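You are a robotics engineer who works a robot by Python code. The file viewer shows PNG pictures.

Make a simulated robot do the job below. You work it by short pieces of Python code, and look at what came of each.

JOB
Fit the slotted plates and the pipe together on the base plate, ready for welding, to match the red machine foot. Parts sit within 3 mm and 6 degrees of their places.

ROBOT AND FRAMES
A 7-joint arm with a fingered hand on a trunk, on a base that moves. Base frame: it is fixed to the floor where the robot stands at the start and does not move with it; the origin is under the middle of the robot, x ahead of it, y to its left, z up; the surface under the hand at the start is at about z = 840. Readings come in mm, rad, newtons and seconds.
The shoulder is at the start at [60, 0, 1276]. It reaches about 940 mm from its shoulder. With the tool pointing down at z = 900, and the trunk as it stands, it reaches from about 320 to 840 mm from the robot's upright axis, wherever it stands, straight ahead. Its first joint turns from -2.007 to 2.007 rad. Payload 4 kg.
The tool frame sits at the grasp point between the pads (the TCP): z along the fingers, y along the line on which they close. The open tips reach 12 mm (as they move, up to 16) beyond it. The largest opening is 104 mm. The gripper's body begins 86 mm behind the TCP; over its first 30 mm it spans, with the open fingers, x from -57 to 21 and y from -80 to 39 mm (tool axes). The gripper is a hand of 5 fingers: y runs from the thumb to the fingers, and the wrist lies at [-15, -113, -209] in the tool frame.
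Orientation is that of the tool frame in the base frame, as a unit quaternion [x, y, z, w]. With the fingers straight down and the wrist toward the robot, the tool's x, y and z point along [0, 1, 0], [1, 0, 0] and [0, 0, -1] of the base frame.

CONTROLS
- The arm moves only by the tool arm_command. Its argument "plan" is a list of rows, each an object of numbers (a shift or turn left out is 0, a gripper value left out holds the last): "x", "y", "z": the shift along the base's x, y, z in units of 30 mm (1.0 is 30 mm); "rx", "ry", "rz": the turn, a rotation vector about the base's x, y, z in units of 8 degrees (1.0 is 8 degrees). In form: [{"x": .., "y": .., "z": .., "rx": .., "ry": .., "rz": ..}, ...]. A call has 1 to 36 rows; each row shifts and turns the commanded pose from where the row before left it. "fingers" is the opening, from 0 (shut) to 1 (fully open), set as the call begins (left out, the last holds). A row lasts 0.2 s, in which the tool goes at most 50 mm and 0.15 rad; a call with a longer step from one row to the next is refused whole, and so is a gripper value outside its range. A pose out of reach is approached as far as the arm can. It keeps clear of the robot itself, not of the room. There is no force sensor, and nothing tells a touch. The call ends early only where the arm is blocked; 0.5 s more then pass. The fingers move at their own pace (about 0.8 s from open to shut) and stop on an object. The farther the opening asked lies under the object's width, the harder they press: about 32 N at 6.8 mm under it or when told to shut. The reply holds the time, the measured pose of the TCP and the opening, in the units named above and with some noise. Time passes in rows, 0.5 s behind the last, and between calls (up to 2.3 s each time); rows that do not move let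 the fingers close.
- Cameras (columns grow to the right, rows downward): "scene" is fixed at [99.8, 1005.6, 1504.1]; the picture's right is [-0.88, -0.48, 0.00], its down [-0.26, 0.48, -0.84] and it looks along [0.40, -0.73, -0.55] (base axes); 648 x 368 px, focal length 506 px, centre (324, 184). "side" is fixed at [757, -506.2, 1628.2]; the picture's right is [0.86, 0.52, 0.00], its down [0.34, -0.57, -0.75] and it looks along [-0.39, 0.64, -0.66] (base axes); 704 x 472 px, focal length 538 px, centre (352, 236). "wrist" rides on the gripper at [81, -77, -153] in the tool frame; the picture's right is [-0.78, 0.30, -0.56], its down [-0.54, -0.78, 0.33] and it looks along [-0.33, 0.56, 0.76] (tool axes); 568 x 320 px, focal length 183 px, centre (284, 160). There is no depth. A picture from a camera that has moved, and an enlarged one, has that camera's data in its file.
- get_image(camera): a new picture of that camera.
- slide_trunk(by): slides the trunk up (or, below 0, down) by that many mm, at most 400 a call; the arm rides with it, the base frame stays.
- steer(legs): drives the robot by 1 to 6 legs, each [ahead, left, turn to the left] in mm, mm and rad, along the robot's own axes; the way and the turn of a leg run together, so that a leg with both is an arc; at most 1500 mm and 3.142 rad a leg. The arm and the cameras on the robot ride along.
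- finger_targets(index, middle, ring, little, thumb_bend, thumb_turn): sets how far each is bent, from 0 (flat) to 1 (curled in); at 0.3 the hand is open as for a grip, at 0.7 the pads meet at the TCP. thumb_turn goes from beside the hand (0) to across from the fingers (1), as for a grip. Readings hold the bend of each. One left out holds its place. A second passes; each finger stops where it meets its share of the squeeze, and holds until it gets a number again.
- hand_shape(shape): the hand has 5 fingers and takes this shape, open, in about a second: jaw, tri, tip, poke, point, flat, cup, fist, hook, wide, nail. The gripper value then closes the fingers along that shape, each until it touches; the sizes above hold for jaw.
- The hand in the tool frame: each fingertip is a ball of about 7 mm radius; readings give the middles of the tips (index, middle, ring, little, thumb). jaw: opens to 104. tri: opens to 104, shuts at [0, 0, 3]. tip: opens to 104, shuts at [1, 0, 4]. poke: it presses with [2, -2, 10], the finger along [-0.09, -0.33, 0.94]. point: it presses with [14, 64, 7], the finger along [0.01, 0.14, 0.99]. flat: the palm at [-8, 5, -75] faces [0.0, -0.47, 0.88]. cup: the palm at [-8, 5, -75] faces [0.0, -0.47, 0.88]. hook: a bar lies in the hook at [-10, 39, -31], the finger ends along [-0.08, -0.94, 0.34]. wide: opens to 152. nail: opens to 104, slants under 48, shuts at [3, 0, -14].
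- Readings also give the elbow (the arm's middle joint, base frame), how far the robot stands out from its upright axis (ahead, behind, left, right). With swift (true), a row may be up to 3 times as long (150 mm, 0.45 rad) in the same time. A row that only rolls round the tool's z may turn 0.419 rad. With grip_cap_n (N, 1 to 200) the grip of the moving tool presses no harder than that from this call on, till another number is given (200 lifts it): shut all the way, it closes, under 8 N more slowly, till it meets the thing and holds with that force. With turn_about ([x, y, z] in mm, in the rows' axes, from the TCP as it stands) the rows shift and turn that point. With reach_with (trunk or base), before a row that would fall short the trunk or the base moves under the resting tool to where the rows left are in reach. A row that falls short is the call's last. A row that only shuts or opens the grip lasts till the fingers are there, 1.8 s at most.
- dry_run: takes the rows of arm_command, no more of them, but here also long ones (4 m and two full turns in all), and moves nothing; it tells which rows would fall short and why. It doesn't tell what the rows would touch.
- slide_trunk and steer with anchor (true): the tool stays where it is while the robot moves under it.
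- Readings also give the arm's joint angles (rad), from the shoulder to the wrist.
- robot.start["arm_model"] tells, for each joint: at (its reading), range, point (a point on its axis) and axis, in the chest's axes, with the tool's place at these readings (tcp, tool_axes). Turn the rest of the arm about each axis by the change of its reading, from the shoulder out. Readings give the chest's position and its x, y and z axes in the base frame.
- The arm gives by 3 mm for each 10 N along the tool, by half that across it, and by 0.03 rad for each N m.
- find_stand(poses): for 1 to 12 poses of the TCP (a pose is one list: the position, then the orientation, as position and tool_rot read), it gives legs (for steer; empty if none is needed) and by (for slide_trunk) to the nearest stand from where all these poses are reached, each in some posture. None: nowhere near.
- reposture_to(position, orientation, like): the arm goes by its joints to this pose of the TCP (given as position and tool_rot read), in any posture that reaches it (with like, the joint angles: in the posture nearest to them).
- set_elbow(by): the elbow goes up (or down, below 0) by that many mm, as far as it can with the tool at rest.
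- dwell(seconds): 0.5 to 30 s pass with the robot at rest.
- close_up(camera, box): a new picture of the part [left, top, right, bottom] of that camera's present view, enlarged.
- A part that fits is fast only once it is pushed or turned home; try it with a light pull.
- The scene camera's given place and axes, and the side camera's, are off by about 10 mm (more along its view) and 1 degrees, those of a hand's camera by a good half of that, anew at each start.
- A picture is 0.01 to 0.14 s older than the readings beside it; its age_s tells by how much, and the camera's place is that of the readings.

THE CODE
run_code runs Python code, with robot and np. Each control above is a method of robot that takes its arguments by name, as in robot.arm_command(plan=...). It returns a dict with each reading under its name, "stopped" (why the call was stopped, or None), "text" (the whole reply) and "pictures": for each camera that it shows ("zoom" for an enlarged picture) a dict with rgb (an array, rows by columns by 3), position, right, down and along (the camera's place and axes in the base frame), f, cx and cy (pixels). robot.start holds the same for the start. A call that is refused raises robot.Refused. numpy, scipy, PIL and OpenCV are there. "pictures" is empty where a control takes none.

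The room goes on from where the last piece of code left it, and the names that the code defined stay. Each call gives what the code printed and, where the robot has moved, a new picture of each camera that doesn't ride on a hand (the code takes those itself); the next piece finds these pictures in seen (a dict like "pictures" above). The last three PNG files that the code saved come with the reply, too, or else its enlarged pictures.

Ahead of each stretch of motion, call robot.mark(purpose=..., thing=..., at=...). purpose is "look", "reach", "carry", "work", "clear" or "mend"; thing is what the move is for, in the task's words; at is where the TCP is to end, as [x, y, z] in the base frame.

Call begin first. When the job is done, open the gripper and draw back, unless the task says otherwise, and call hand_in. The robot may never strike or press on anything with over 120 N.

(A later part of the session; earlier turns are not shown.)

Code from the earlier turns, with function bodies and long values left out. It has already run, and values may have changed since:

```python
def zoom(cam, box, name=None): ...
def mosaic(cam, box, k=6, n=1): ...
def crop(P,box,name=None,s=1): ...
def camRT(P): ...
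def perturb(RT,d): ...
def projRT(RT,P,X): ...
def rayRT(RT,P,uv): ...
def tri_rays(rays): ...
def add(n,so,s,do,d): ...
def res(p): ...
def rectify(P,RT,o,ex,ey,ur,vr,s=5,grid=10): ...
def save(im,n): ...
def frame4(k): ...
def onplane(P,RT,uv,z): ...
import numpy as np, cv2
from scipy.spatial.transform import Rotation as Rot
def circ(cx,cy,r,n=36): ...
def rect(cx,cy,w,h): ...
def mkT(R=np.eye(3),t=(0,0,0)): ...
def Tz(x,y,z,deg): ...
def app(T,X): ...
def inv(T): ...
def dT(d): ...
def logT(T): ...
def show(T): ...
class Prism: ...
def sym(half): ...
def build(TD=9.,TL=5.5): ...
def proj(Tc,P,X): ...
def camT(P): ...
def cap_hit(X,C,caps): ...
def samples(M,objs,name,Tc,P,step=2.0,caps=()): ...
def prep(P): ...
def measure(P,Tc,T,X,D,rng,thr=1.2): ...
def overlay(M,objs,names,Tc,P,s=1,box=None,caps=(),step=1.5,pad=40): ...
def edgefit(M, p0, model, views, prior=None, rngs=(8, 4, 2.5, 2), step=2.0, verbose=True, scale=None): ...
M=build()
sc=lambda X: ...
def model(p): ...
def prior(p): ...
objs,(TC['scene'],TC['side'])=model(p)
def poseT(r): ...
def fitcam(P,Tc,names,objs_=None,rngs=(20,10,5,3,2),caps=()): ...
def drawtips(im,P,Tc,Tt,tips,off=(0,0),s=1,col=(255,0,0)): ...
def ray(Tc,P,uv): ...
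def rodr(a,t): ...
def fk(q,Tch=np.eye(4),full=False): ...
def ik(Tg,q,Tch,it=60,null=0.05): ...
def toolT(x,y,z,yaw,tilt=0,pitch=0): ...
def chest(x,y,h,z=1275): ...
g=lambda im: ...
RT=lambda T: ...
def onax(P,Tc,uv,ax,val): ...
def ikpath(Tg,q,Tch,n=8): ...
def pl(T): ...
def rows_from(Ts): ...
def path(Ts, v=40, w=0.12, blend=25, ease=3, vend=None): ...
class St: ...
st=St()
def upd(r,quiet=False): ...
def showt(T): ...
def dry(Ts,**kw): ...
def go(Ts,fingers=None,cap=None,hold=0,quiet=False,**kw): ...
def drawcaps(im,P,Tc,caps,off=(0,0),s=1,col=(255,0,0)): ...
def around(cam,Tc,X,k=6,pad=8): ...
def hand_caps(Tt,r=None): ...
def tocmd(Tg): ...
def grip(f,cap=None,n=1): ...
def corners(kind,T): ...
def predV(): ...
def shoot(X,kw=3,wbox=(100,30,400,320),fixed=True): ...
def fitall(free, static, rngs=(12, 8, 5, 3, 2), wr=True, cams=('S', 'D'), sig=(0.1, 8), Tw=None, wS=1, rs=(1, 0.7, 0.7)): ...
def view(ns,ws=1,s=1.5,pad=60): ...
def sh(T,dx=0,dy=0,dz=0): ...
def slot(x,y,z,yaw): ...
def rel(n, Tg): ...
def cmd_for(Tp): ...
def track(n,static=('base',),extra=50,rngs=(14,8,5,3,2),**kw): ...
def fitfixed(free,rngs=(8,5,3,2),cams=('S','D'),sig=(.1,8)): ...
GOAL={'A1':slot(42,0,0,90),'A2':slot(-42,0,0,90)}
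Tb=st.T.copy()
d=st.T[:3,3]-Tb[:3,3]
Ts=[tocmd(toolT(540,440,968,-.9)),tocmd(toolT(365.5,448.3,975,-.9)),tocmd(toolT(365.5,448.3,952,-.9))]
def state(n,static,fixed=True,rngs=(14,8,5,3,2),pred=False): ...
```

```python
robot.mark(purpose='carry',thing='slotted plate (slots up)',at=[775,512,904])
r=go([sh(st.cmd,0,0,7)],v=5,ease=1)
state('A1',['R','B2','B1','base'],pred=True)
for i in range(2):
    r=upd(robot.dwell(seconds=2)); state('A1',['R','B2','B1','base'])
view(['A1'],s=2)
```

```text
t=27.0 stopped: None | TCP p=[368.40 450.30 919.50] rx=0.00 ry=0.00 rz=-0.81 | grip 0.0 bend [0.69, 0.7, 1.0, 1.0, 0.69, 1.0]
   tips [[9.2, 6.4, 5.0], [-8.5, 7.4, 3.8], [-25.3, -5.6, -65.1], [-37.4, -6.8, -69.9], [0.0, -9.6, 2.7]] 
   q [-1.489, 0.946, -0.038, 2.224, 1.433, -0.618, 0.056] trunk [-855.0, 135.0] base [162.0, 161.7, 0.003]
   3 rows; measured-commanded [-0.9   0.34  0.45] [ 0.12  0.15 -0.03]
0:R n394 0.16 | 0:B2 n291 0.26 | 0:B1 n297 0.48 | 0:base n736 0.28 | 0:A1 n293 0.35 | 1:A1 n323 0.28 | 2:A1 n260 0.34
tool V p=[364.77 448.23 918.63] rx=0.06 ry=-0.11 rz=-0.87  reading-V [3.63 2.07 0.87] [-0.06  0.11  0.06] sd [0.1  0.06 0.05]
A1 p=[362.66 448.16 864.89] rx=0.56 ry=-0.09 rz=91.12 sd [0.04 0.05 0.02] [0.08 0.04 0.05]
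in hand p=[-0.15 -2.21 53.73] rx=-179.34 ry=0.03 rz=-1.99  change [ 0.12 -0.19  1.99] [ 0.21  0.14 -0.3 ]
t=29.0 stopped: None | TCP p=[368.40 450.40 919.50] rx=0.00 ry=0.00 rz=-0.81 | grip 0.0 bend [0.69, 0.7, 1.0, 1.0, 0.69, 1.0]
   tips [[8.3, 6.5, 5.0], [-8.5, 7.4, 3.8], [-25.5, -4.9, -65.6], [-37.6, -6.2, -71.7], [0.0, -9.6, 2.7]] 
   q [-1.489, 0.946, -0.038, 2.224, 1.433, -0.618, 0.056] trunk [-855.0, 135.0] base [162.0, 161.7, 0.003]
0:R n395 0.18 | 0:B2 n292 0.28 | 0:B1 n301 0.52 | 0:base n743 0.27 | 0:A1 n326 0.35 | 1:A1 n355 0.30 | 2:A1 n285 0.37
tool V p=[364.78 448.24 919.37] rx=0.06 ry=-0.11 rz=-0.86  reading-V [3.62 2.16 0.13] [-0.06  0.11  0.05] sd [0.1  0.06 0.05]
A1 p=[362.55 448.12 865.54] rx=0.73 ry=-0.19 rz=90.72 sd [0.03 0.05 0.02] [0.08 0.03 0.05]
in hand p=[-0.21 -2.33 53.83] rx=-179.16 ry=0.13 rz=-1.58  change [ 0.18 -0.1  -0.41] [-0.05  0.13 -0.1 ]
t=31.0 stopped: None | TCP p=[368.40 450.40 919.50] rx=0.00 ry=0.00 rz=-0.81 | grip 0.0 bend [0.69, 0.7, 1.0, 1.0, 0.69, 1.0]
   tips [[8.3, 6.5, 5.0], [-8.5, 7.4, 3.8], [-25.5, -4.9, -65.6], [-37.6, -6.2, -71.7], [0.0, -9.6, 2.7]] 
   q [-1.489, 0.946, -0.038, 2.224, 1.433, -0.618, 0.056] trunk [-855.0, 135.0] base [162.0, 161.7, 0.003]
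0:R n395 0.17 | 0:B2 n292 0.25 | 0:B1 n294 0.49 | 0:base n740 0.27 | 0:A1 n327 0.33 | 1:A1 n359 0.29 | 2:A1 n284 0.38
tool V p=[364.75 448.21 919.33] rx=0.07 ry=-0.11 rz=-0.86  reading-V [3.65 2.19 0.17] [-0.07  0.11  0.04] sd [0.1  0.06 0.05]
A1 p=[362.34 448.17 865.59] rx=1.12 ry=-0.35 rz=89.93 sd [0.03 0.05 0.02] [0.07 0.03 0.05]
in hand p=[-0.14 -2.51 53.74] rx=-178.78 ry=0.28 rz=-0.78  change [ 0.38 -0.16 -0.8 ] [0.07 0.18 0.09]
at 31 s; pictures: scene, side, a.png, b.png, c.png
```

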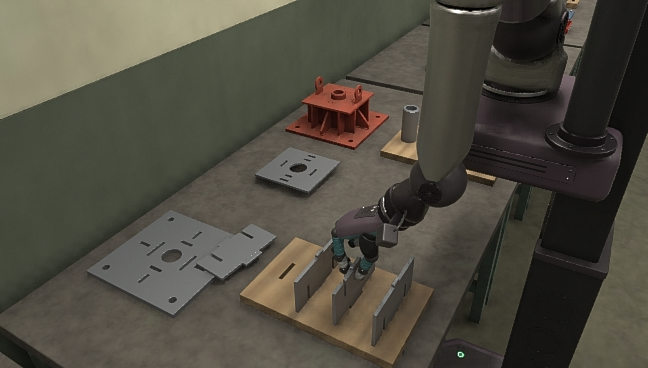

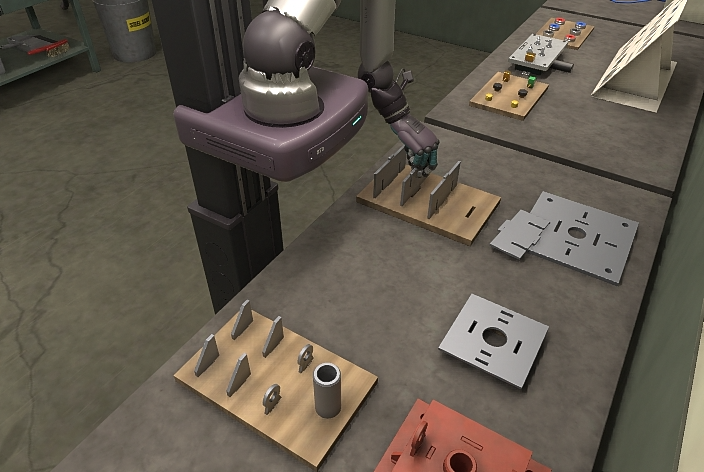

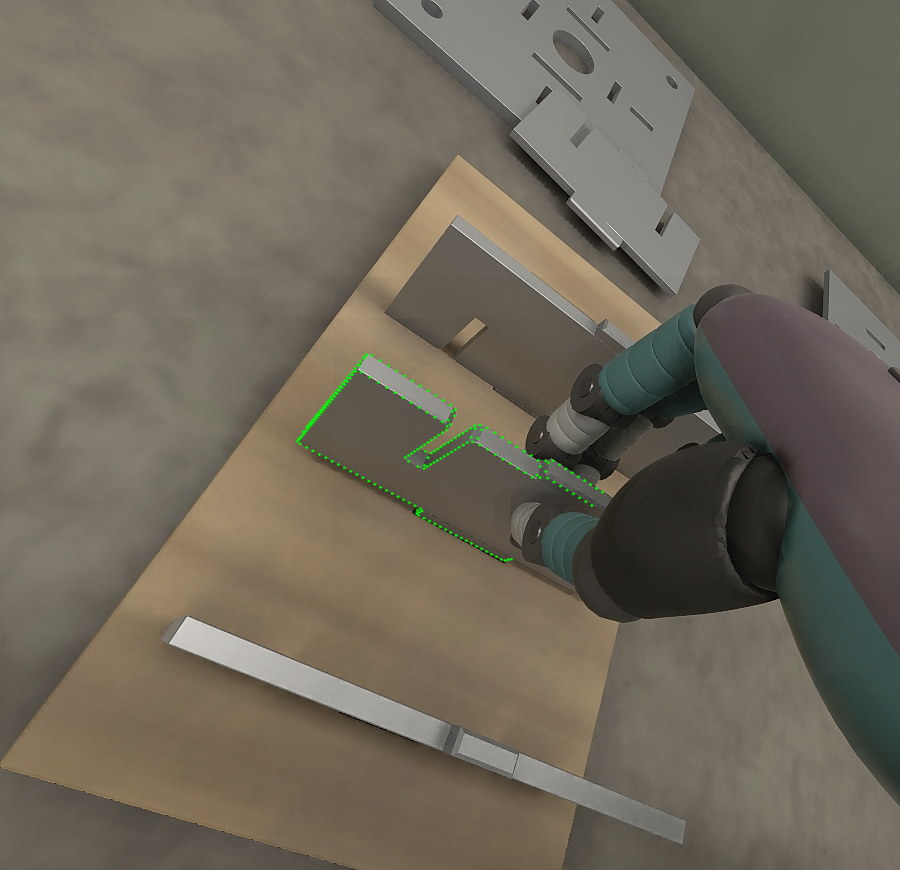

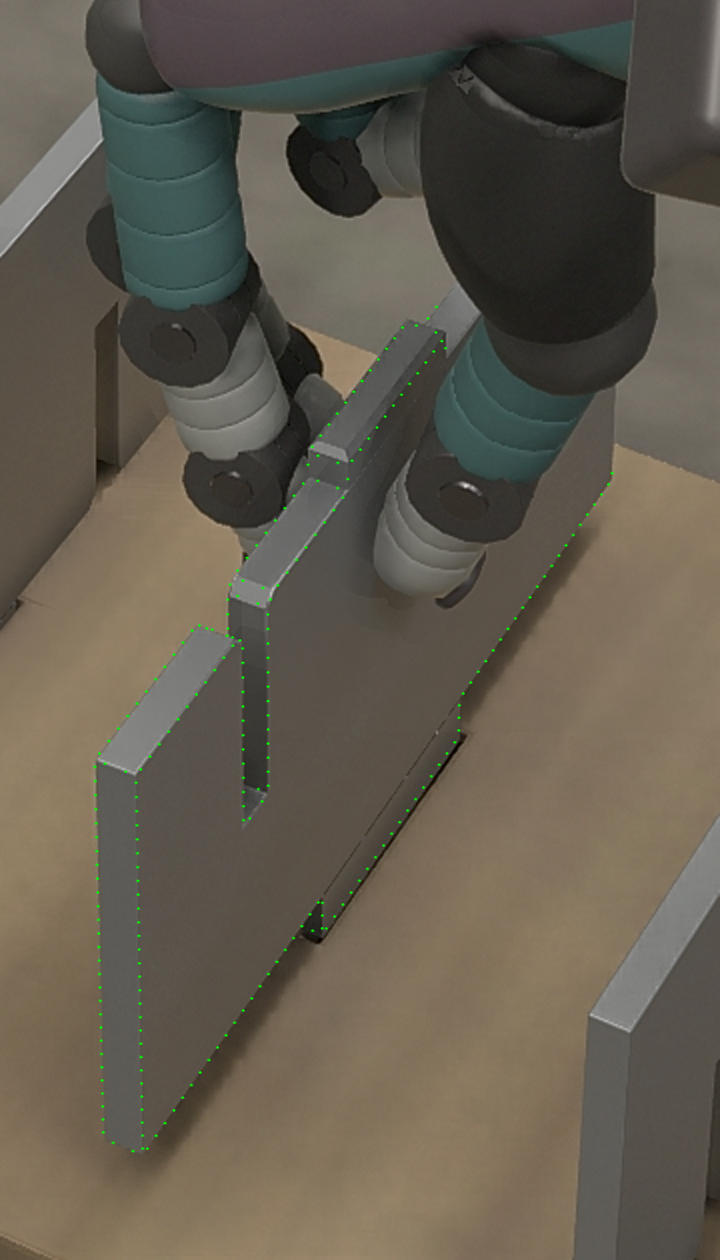

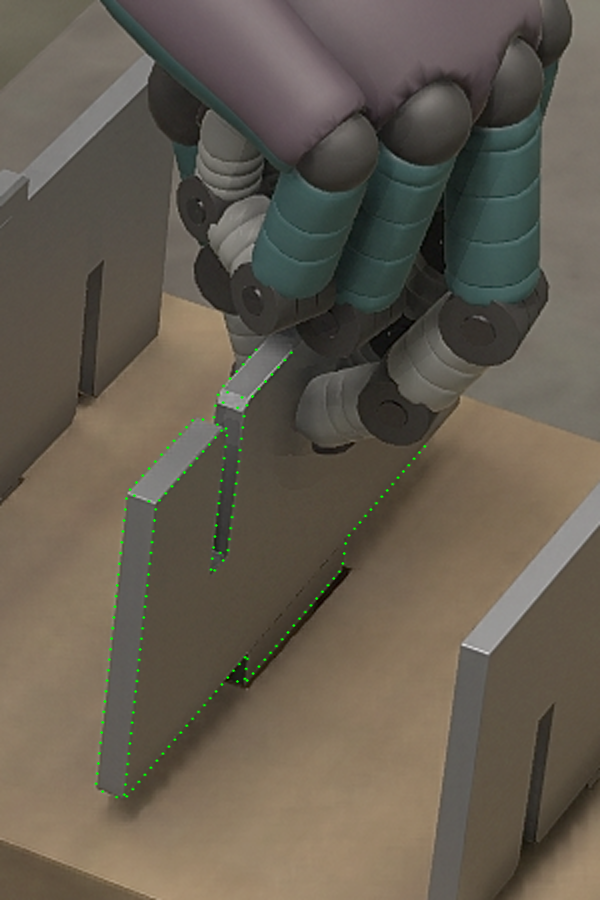

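```python
def quick(n,static):
    st.W=mosaic('wrist',[180,120,322,240],k=4)
    Tw=st.Tw; o0=dict(objs)
    p,C=edgefit(M,np.zeros(6),lambda p:({**o0,n:(o0[n][0],o0[n][1]@dT(p))},[Tw]),[dict(P=st.W,names=[n],caps=st.caps)],lambda p:p/np.r_[[.05]*3,[2]*3],rngs=(10,6,3,2),step=1.,verbose=False)
    objs[n]=(o0[n][0],o0[n][1]@dT(p)); print('   ',show(objs[n][1]))
quick('A1',[])
for i in range(4):
    r=upd(robot.dwell(seconds=0.5),quiet=True); print(r['t'],r['bend'],r['fingertips'][0],r['fingertips'][1],r['fingertips'][4]); quick('A1',[])
```

```text
p=[362.34 448.33 865.68] rx=1.07 ry=-0.43 rz=90.03
31.5 [0.69, 0.7, 1.0, 1.0, 0.69, 1.0] [8.3, 6.5, 5.0] [-8.5, 7.4, 3.8] [0.0, -9.6, 2.7]
    p=[362.33 448.32 865.68] rx=1.08 ry=-0.42 rz=90.03
32.0 [0.69, 0.7, 1.0, 1.0, 0.69, 1.0] [8.3, 6.5, 5.0] [-8.5, 7.4, 3.8] [0.0, -9.6, 2.7]
    p=[362.33 448.32 865.69] rx=1.07 ry=-0.42 rz=90.03
32.5 [0.69, 0.7, 1.0, 1.0, 0.69, 1.0] [8.3, 6.5, 5.0] [-8.5, 7.4, 3.8] [0.0, -9.6, 2.7]
    p=[362.33 448.32 865.71] rx=1.07 ry=-0.42 rz=90.03
33.0 [0.69, 0.7, 1.0, 1.0, 0.69, 1.0] [8.3, 6.5, 5.0] [-8.5, 7.4, 3.8] [0.0, -9.6, 2.7]
    p=[362.33 448.32 865.70] rx=1.07 ry=-0.42 rz=90.03
at 33 s; pictures: scene, side, 288_zoom.png, 290_zoom.png, 291_zoom.png
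```

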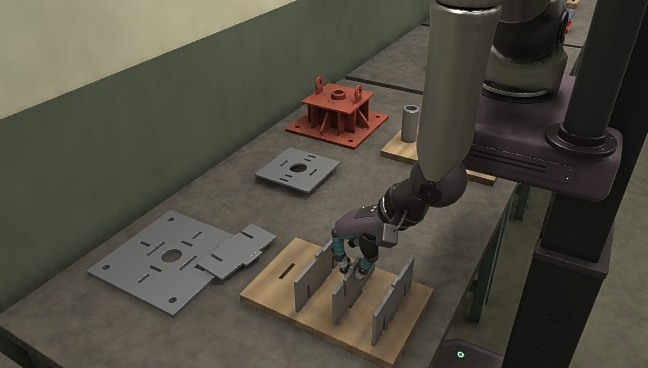

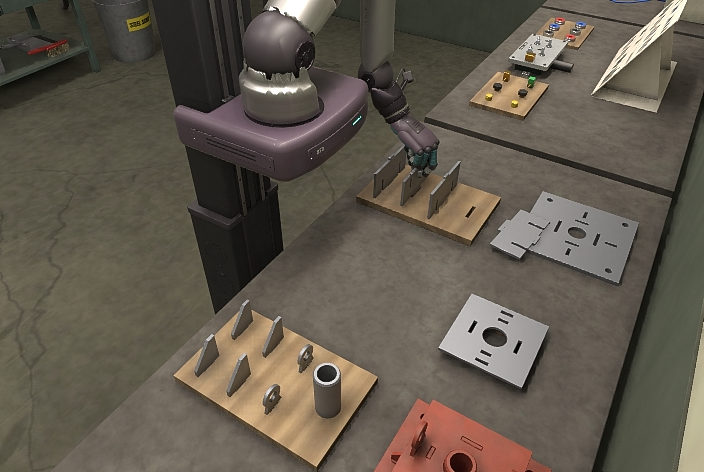

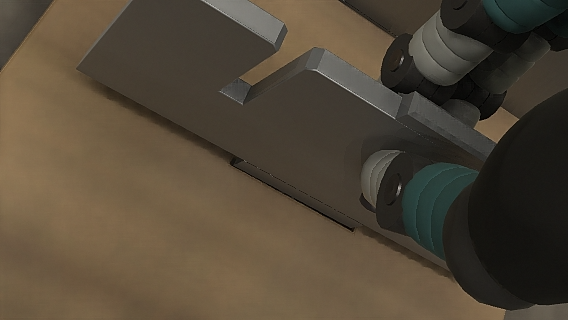

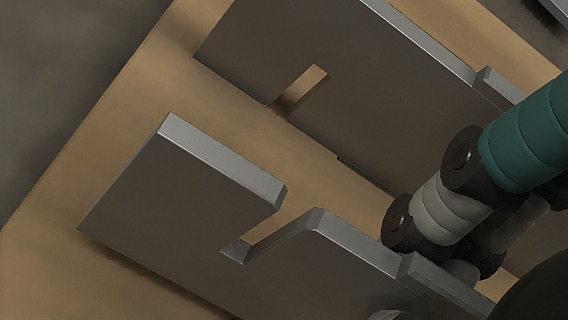

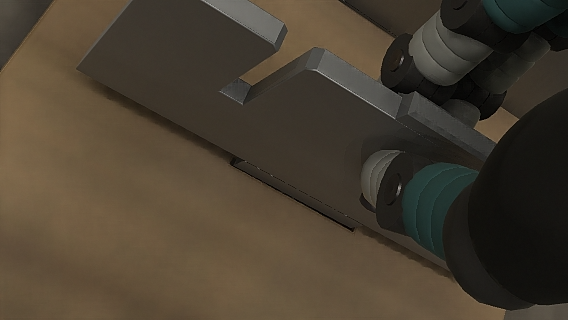

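```python
state('A1',['R','B2','B1','base'],fixed=False)
c0=st.cmd.copy()
Ts=[sh(c0,0,0,5.5),sh(c0,2,122,5.5),sh(c0,10,162,-1)]
dry(Ts,v=20,blend=3)
Ps=path([c0,Ts[0]],v=4,ease=1)+path(Ts,v=20,ease=4,blend=10)[1:]
def run(Ps,**a):
    rows=rows_from(Ps)
    for i in range(0,len(rows),36):
        r=robot.arm_command(plan=rows[i:i+36],**a); a={}
        if r['stopped']: upd(r); st.cmd=st.T.copy(); return r
    st.cmd=Ps[-1]; upd(r); print('   %d rows; measured-commanded'%len(rows),st.T[:3,3]-st.cmd[:3,3]); return r
r=run(Ps)
state('A1',['R','B2','B1','base'],pred=True); view(['A1'],s=1)
```

```text
0:R n395 0.16 | 0:B2 n292 0.29 | 0:B1 n301 0.52 | 0:base n740 0.27 | 0:A1 n328 0.33
tool V p=[364.76 448.26 919.33] rx=0.04 ry=-0.11 rz=-0.86  reading-V [3.64 2.14 0.17] [-0.04  0.11  0.05] sd [0.12 0.07 0.05]
A1 p=[362.56 448.22 865.54] rx=1.03 ry=-0.31 rz=90.12 sd [0.08 0.11 0.1 ] [0.11 0.12 0.3 ]
in hand p=[-0.11 -2.31 53.79] rx=-178.86 ry=0.27 rz=-0.98  change [-0.08  0.01  0.2 ] [ 0.02 -0.2  -0.04]
11 rows: every row is in reach
fingertips at the last pose, as now bent (base frame): [[383.0, 620.0, 915.0], [384.0, 604.0, 915.0], [372.0, 587.0, 985.0], [371.0, 575.0, 990.0], [368.0, 612.0, 916.0]]
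t=36.6 stopped: None | TCP p=[376.20 612.50 918.10] rx=0.00 ry=0.00 rz=-0.81 | grip 0.0 bend [0.7, 0.7, 1.0, 1.0, 0.7, 1.0]
   tips [[8.3, 6.4, 4.0], [-8.5, 7.4, 3.8], [-25.5, -4.9, -65.6], [-37.6, -6.2, -71.7], [0.0, -9.6, 2.7]] 
   q [-1.401, 1.045, 0.091, 1.705, 1.897, -0.768, -0.586] trunk [-855.0, 135.0] base [162.0, 161.7, 0.003]
   15 rows; measured-commanded [-3.1   0.54  0.05]
0:R n132 0.13 | 0:B1 n153 0.36 | 0:base n1098 0.25 | 0:A1 n331 0.21 | 1:A1 n101 0.45 | 2:A1 n299 0.29
tool V p=[373.63 611.21 917.58] rx=0.02 ry=-0.08 rz=-0.87  reading-V [2.57 1.29 0.52] [-0.02  0.08  0.06] sd [0.13 0.09 0.08]
A1 p=[370.90 611.39 863.46] rx=1.33 ry=-0.66 rz=90.58 sd [0.04 0.06 0.03] [0.09 0.04 0.06]
in hand p=[0.12 -2.82 54.12] rx=-178.59 ry=0.64 rz=-1.45  change [ 0.28 -0.36  0.48] [ 0.24  0.5  -0.35]
at 37 s; pictures: scene, side, a.png, b.png, c.png
```

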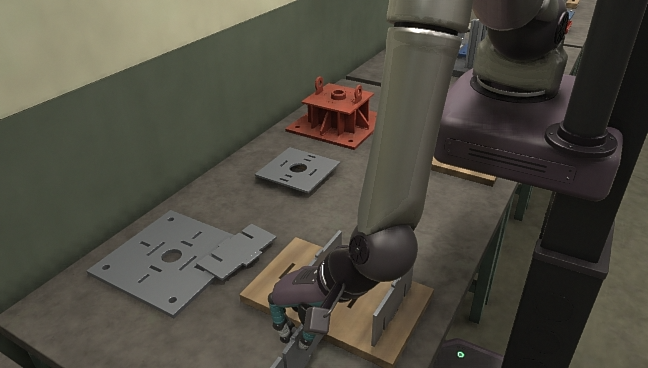

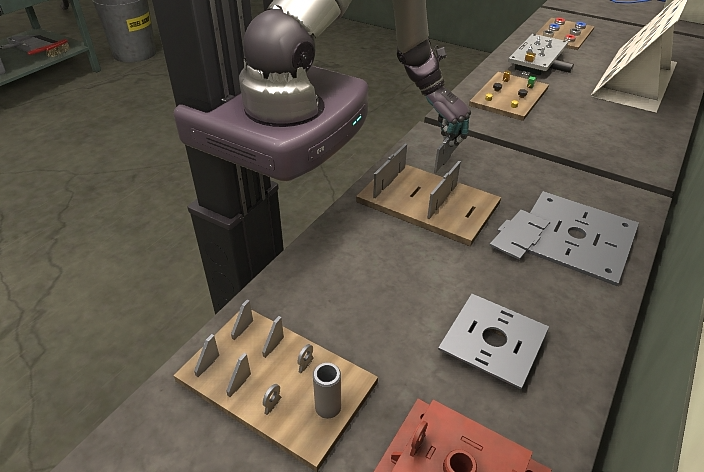

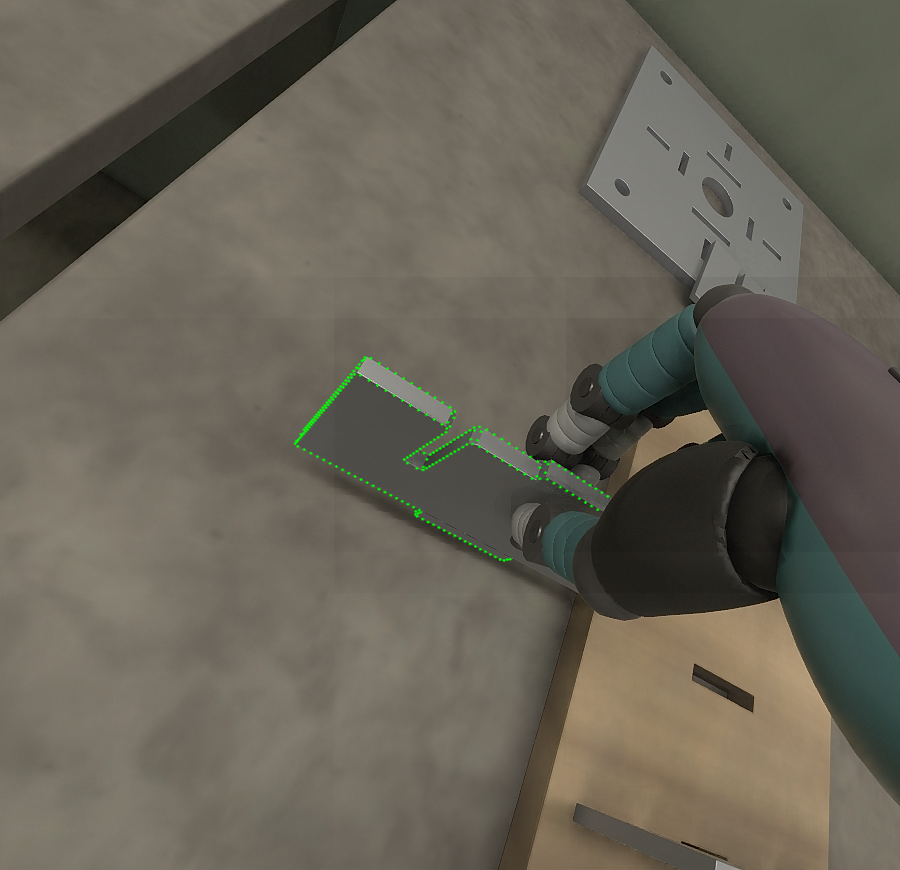

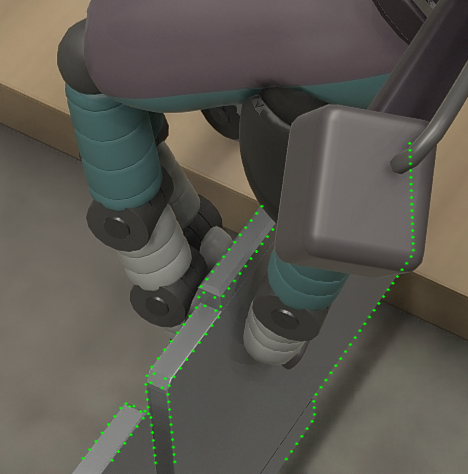

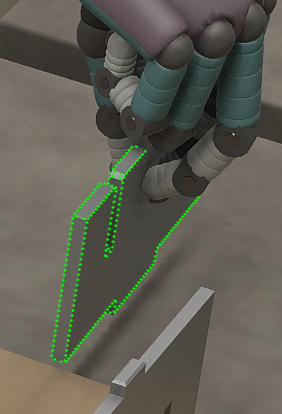

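```python
Tp=objs['A1'][1].copy()
def upright(x,y,z,Tg): 
    T=Tg.copy(); T[:3,3]=[x,y,z]; return T
Ts=[cmd_for(upright(560,608,866,GOAL['A1'])),cmd_for(upright(700,560,867,GOAL['A1'])),cmd_for(sh(GOAL['A1'],0,0,14))]
dry(Ts,v=22,ease=4,blend=60)
r=go(Ts,v=22,ease=4,blend=60,hold=1)
off=np.array([1.5,.8,.8])
state('A1',['base','A2'],pred=True); rel('A1',GOAL['A1']); view(['A1','base'],s=1.5)
```

```text
23 rows: every row is in reach
fingertips at the last pose, as now bent (base frame): [[782.0, 521.0, 915.0], [782.0, 504.0, 916.0], [768.0, 488.0, 985.0], [766.0, 476.0, 991.0], [767.0, 512.0, 916.0]]
t=42.7 stopped: None | TCP p=[774.40 511.80 919.50] rx=-0.70 ry=-1.55 rz=-2.26 | grip 0.0 bend [0.69, 0.7, 1.0, 1.0, 0.69, 1.0]
   tips [[9.6, 6.1, 3.9], [-8.5, 7.4, 3.8], [-25.5, -4.9, -65.6], [-37.6, -6.2, -71.7], [1.2, -8.6, 2.5]] 
   q [-0.654, 1.21, 0.016, 1.241, 1.868, -0.454, -1.33] trunk [-855.0, 135.0] base [162.0, 161.7, 0.003]
   24 rows; measured-commanded [-2.89  0.24  0.97] [ 0.04 -0.06 -0.29]
0:base n746 0.17 | 0:A2 n18 0.70 | 0:A1 n312 0.27 | 1:A1 n476 0.36 | 2:A1 n259 0.44
tool V p=[772.83 511.17 918.97] rx=-0.58 ry=-1.58 rz=-2.28  reading-V [1.57 0.63 0.53] [-0.12  0.03  0.01] sd [0.16 0.14 0.11]
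A1 p=[770.78 512.64 864.90] rx=0.56 ry=-0.88 rz=90.07 sd [0.04 0.04 0.03] [0.06 0.04 0.05]
in hand p=[1.93 -3.59 53.97] rx=-177.89 ry=1.52 rz=-2.32  change [ 0.71 -0.85  0.9 ] [1.83 0.73 0.11]
A1 vs place: dpos [ 0.62  2.23 15.01] tab tip [ 0.53  2.37 15.01] drot [0.87 0.56 0.69]
at 43 s; pictures: scene, side, a.png, b.png, c.png
```

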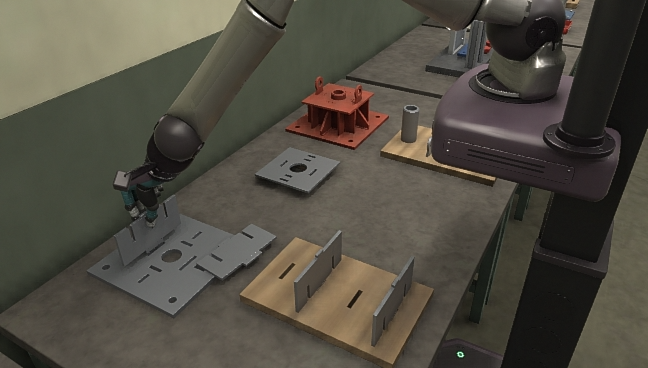

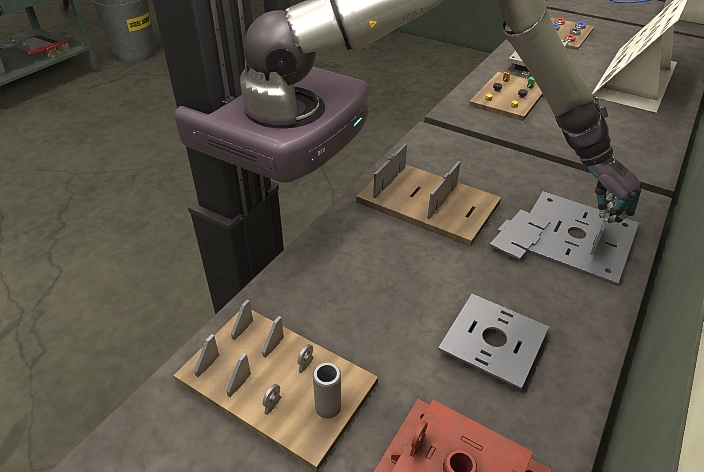

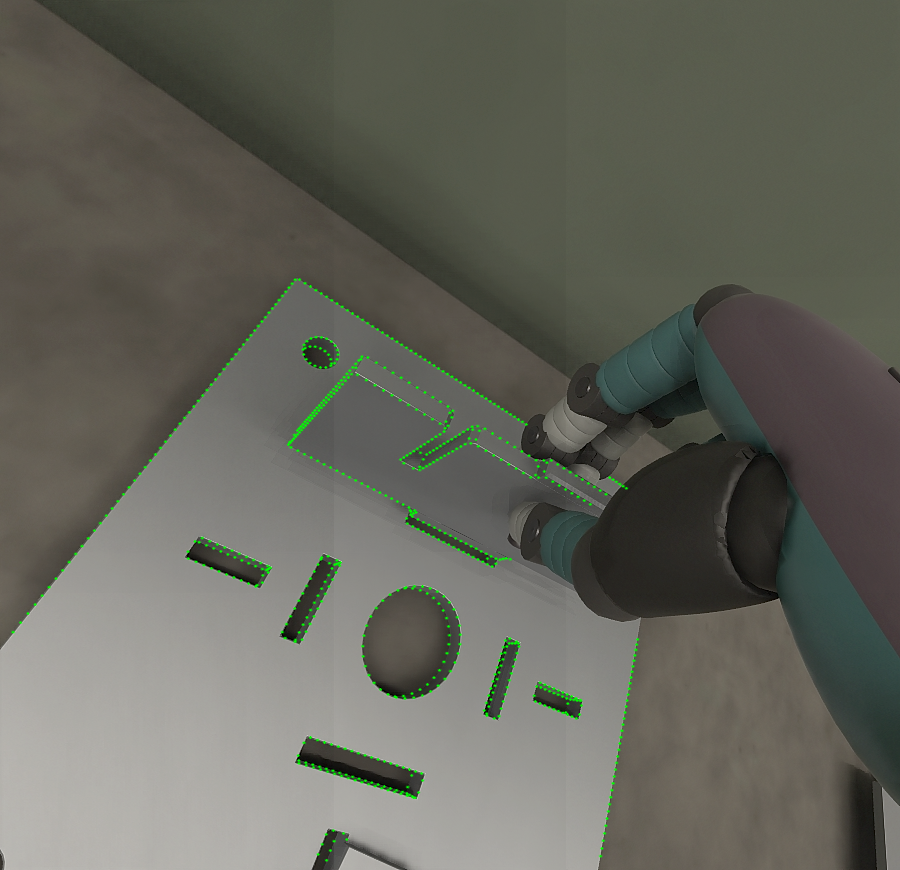

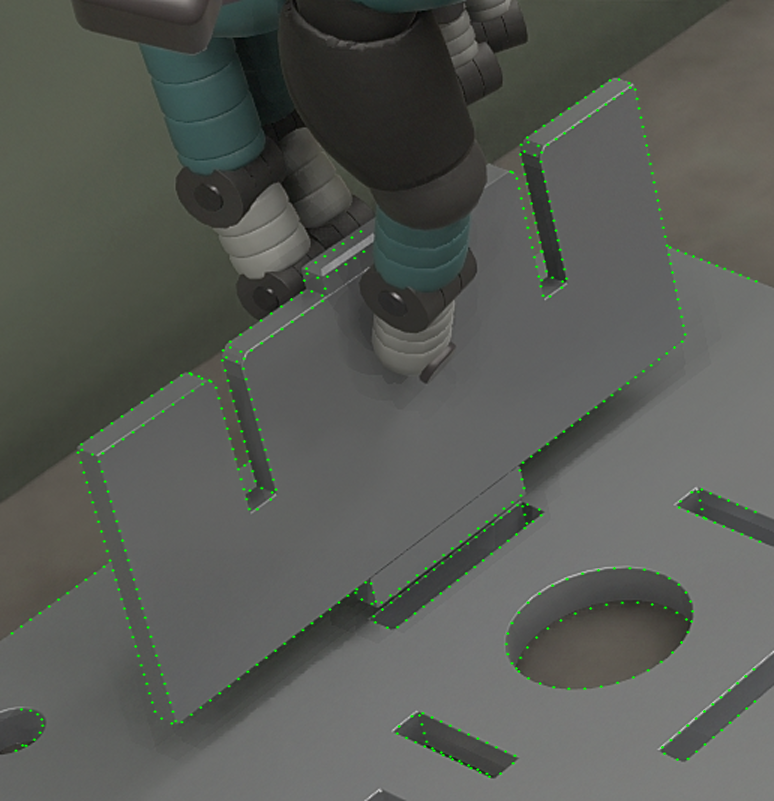

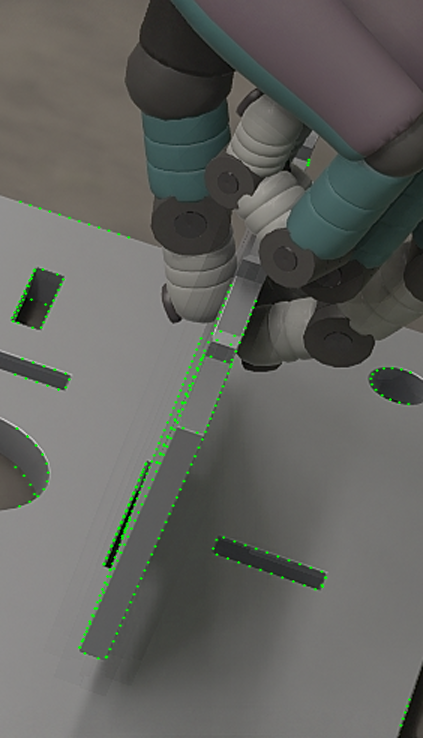

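```python
r=go([cmd_for(sh(GOAL['A1'],0,0,12)),cmd_for(sh(GOAL['A1'],0,0,3.5))],v=3.5,ease=1,blend=2)
state('A1',['base'],pred=True); rel('A1',GOAL['A1']); view(['A1','base'],s=1.5)
```

```text
t=44.2 stopped: None | TCP p=[775.40 507.90 913.10] rx=-1.65 ry=-2.23 rz=-2.88 | grip 0.0 bend [0.7, 0.7, 1.0, 1.0, 0.69, 1.0]
   tips [[10.1, 5.6, 4.6], [-8.5, 7.4, 3.8], [-25.5, -4.9, -65.6], [-37.6, -6.2, -71.7], [1.2, -8.6, 2.5]] 
   q [-0.675, 1.234, -0.007, 1.222, 1.876, -0.468, -1.318] trunk [-855.0, 135.0] base [162.0, 161.7, 0.003]
   5 rows; measured-commanded [-0.71 -2.24  6.04] [-0.05 -0.15 -0.25]
0:base n730 0.18 | 0:A1 n268 0.26 | 1:A1 n460 0.37 | 2:A1 n269 0.33
tool V p=[772.81 509.17 911.29] rx=-1.54 ry=-2.31 rz=-2.95  reading-V [ 2.59 -1.27  1.81] [-0.1   0.08  0.06] sd [0.17 0.14 0.11]
A1 p=[770.27 512.23 858.01] rx=0.78 ry=-3.10 rz=90.99 sd [0.04 0.04 0.03] [0.06 0.04 0.05]
in hand p=[4.36 -4.84 53.02] rx=-177.02 ry=4.79 rz=-3.82  change [ 0.96 -3.2   1.63] [2.5  1.18 0.84]
A1 vs place: dpos [0.11 1.82 8.12] tab tip [-0.03  2.31  8.13] drot [3.09 0.82 1.63]
at 44 s; pictures: scene, side, a.png, b.png, c.png
```

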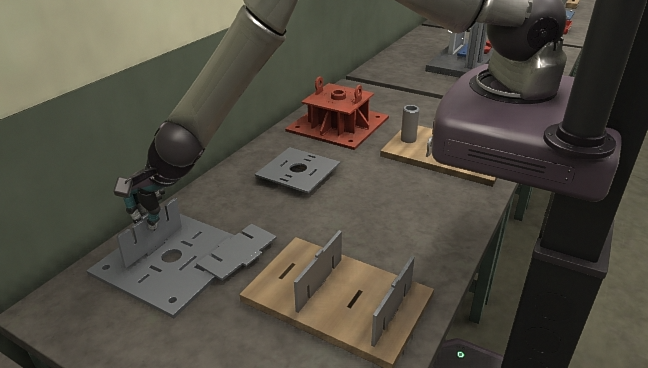

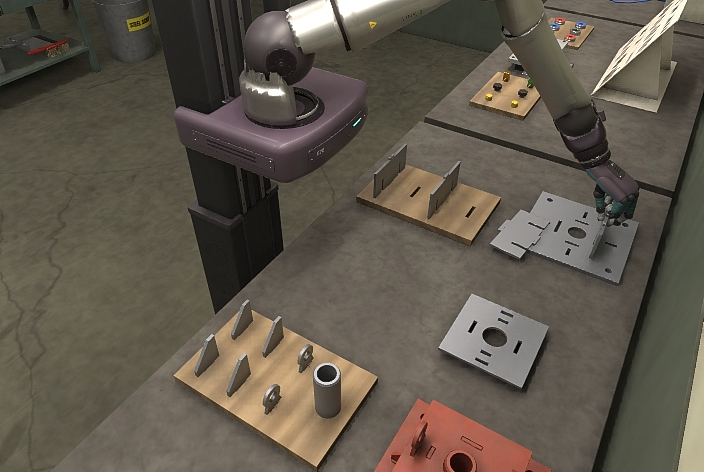

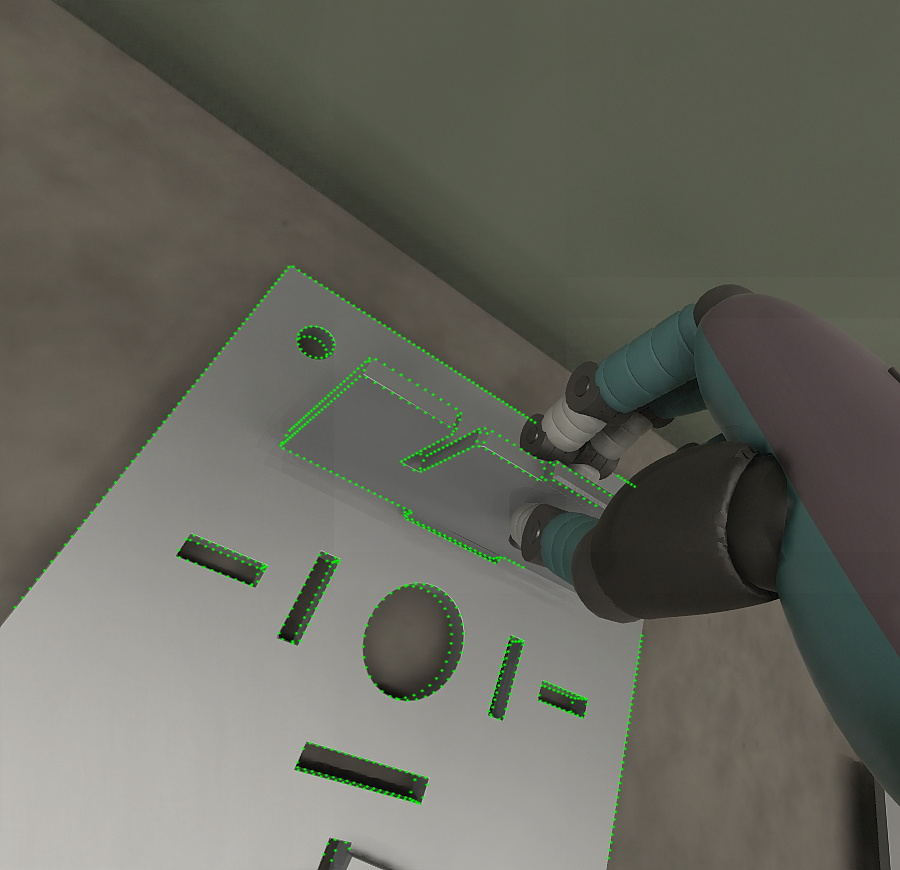

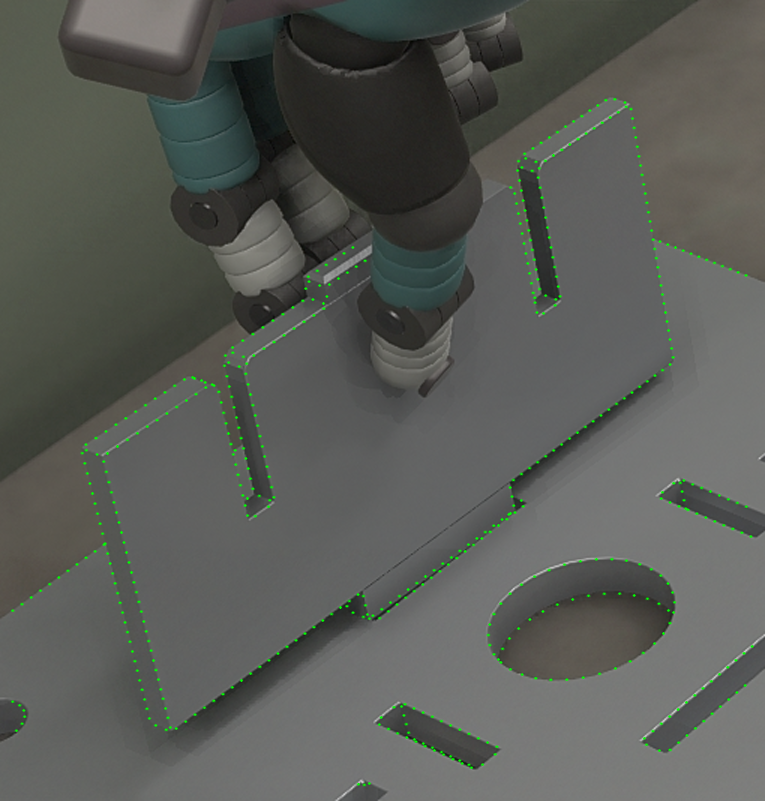

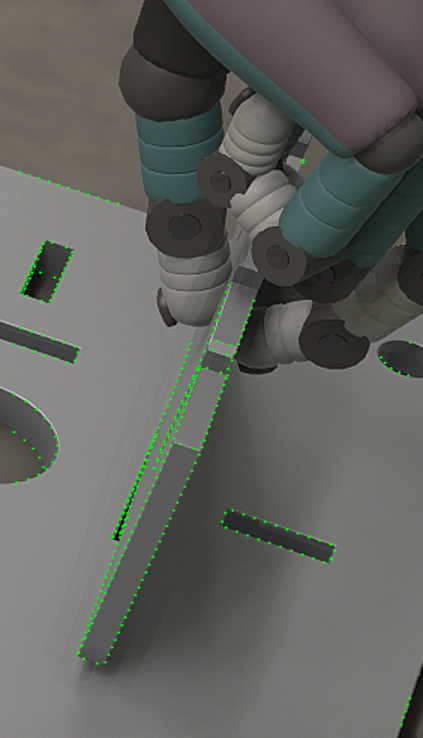

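```python
r=go([sh(st.cmd,0,-0.5,3.6),sh(st.cmd,0,-3.0,3.6)],v=3,ease=1,blend=1)
state('A1',['base'],pred=True); rel('A1',GOAL['A1']); view(['A1','base'],s=1.5)
```

```text
t=45.1 stopped: None | TCP p=[773.90 507.10 912.00] rx=-1.57 ry=-1.98 rz=-2.81 | grip 0.0 bend [0.7, 0.7, 1.0, 1.0, 0.69, 1.0]
   tips [[10.1, 5.6, 4.6], [-8.5, 7.4, 3.8], [-25.5, -4.9, -65.6], [-37.6, -6.2, -71.7], [1.2, -8.6, 2.5]] 
   q [-0.677, 1.225, -0.012, 1.239, 1.869, -0.459, -1.306] trunk [-855.0, 135.0] base [162.0, 161.7, 0.003]
   3 rows; measured-commanded [-2.21 -0.04  1.34] [ 0.03  0.09 -0.17]
0:base n741 0.17 | 0:A1 n284 0.43 | 1:A1 n465 0.33 | 2:A1 n255 0.32
tool V p=[771.25 507.71 911.11] rx=-1.62 ry=-2.07 rz=-2.88  reading-V [ 2.65 -0.61  0.89] [0.05 0.09 0.07] sd [0.17 0.14 0.1 ]
A1 p=[770.10 512.13 857.66] rx=-0.73 ry=-4.20 rz=91.03 sd [0.04 0.04 0.03] [0.06 0.04 0.05]
in hand p=[5.86 -3.31 53.22] rx=-178.76 ry=5.95 rz=-3.77  change [-1.74 -1.16 -0.01] [ 1.38 -1.64 -0.23]
A1 vs place: dpos [-0.06  1.72  7.76] tab tip [0.03 2.38 7.79] drot [ 4.21 -0.66  1.62]
at 45 s; pictures: scene, side, a.png, b.png, c.png
```

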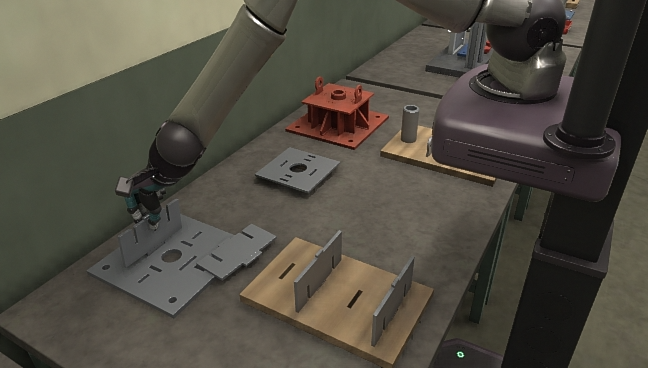

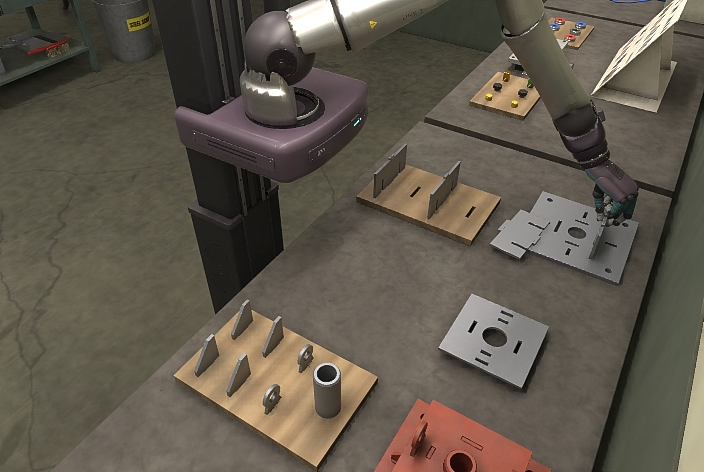

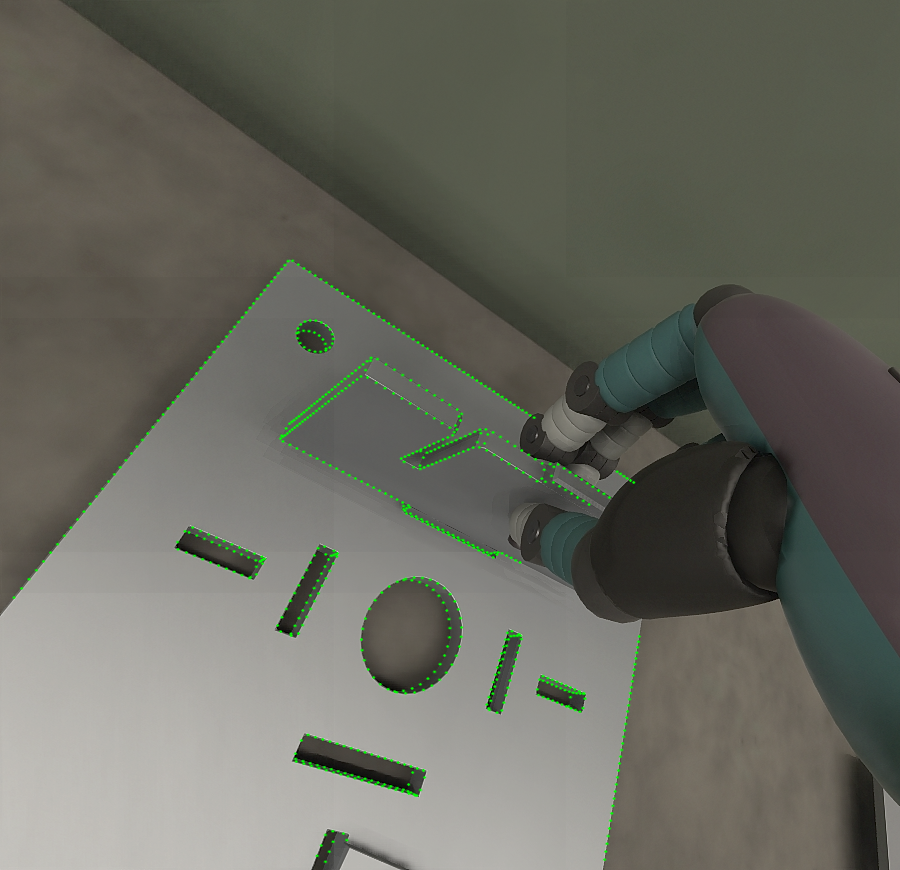

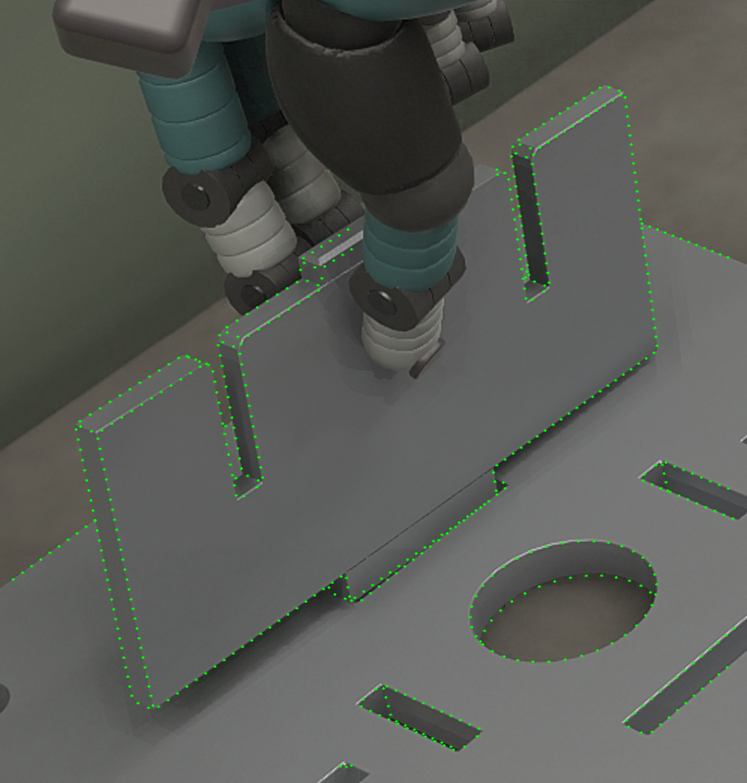

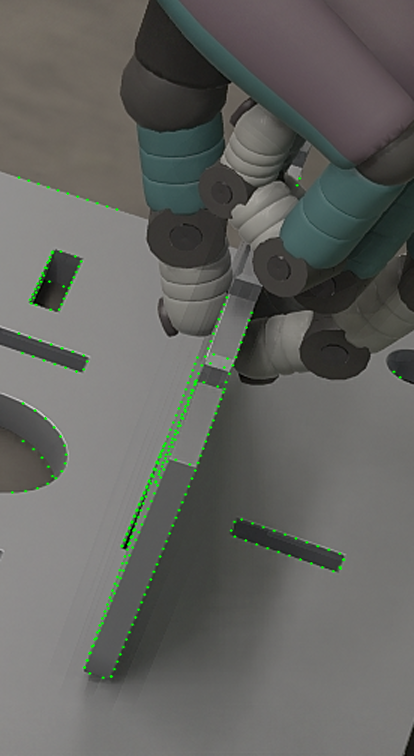

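```python
def rotw(T,rx=0,ry=0,rz=0,about=None):
    R=Rot.from_rotvec(np.radians([rx,ry,rz])).as_matrix(); c=T[:3,3] if about is None else np.array(about)
    return mkT(R@T[:3,:3],c+R@(T[:3,3]-c))
Tg=rotw(sh(GOAL['A1'],0,-0.4,10.6),rx=1.5)
r=go([sh(st.cmd,0,0,2),cmd_for(Tg)],v=3,w=.03,ease=1,blend=1)
state('A1',['base'],pred=True); rel('A1',GOAL['A1']); view(['A1','base'],s=1.5)
```

```text
t=46.2 stopped: None | TCP p=[774.40 508.60 913.80] rx=-4.32 ry=-1.62 rz=-4.16 | grip 0.0 bend [0.7, 0.7, 1.0, 1.0, 0.69, 1.0]
   tips [[10.1, 5.6, 4.6], [-8.5, 7.4, 3.8], [-25.5, -4.9, -65.6], [-37.6, -6.2, -71.7], [1.2, -8.6, 2.5]] 
   q [-0.665, 1.236, 0.031, 1.197, 1.922, -0.55, -1.391] trunk [-855.0, 135.0] base [162.0, 161.7, 0.003]
   4 rows; measured-commanded [-2.35  1.09  0.17] [ 0.02 -0.11  0.01]
0:base n742 0.17 | 0:A1 n270 0.44 | 1:A1 n479 0.36 | 2:A1 n249 0.30
tool V p=[771.70 507.62 913.69] rx=-4.11 ry=-1.64 rz=-4.24  reading-V [2.7  0.98 0.11] [-0.21  0.04  0.07] sd [0.16 0.14 0.11]
A1 p=[769.26 508.98 859.46] rx=0.77 ry=-0.68 rz=89.45 sd [0.04 0.04 0.03] [0.06 0.04 0.04]
in hand p=[5.05 -4.08 53.91] rx=-177.85 ry=4.89 rz=-3.68  change [ 0.9   1.06 -0.12] [-0.82  0.81 -0.62]
A1 vs place: dpos [-0.86 -1.44  9.57] tab tip [-0.98 -1.33  9.57] drot [0.68 0.77 0.07]
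at 46 s; pictures: scene, side, a.png, b.png, c.png
```

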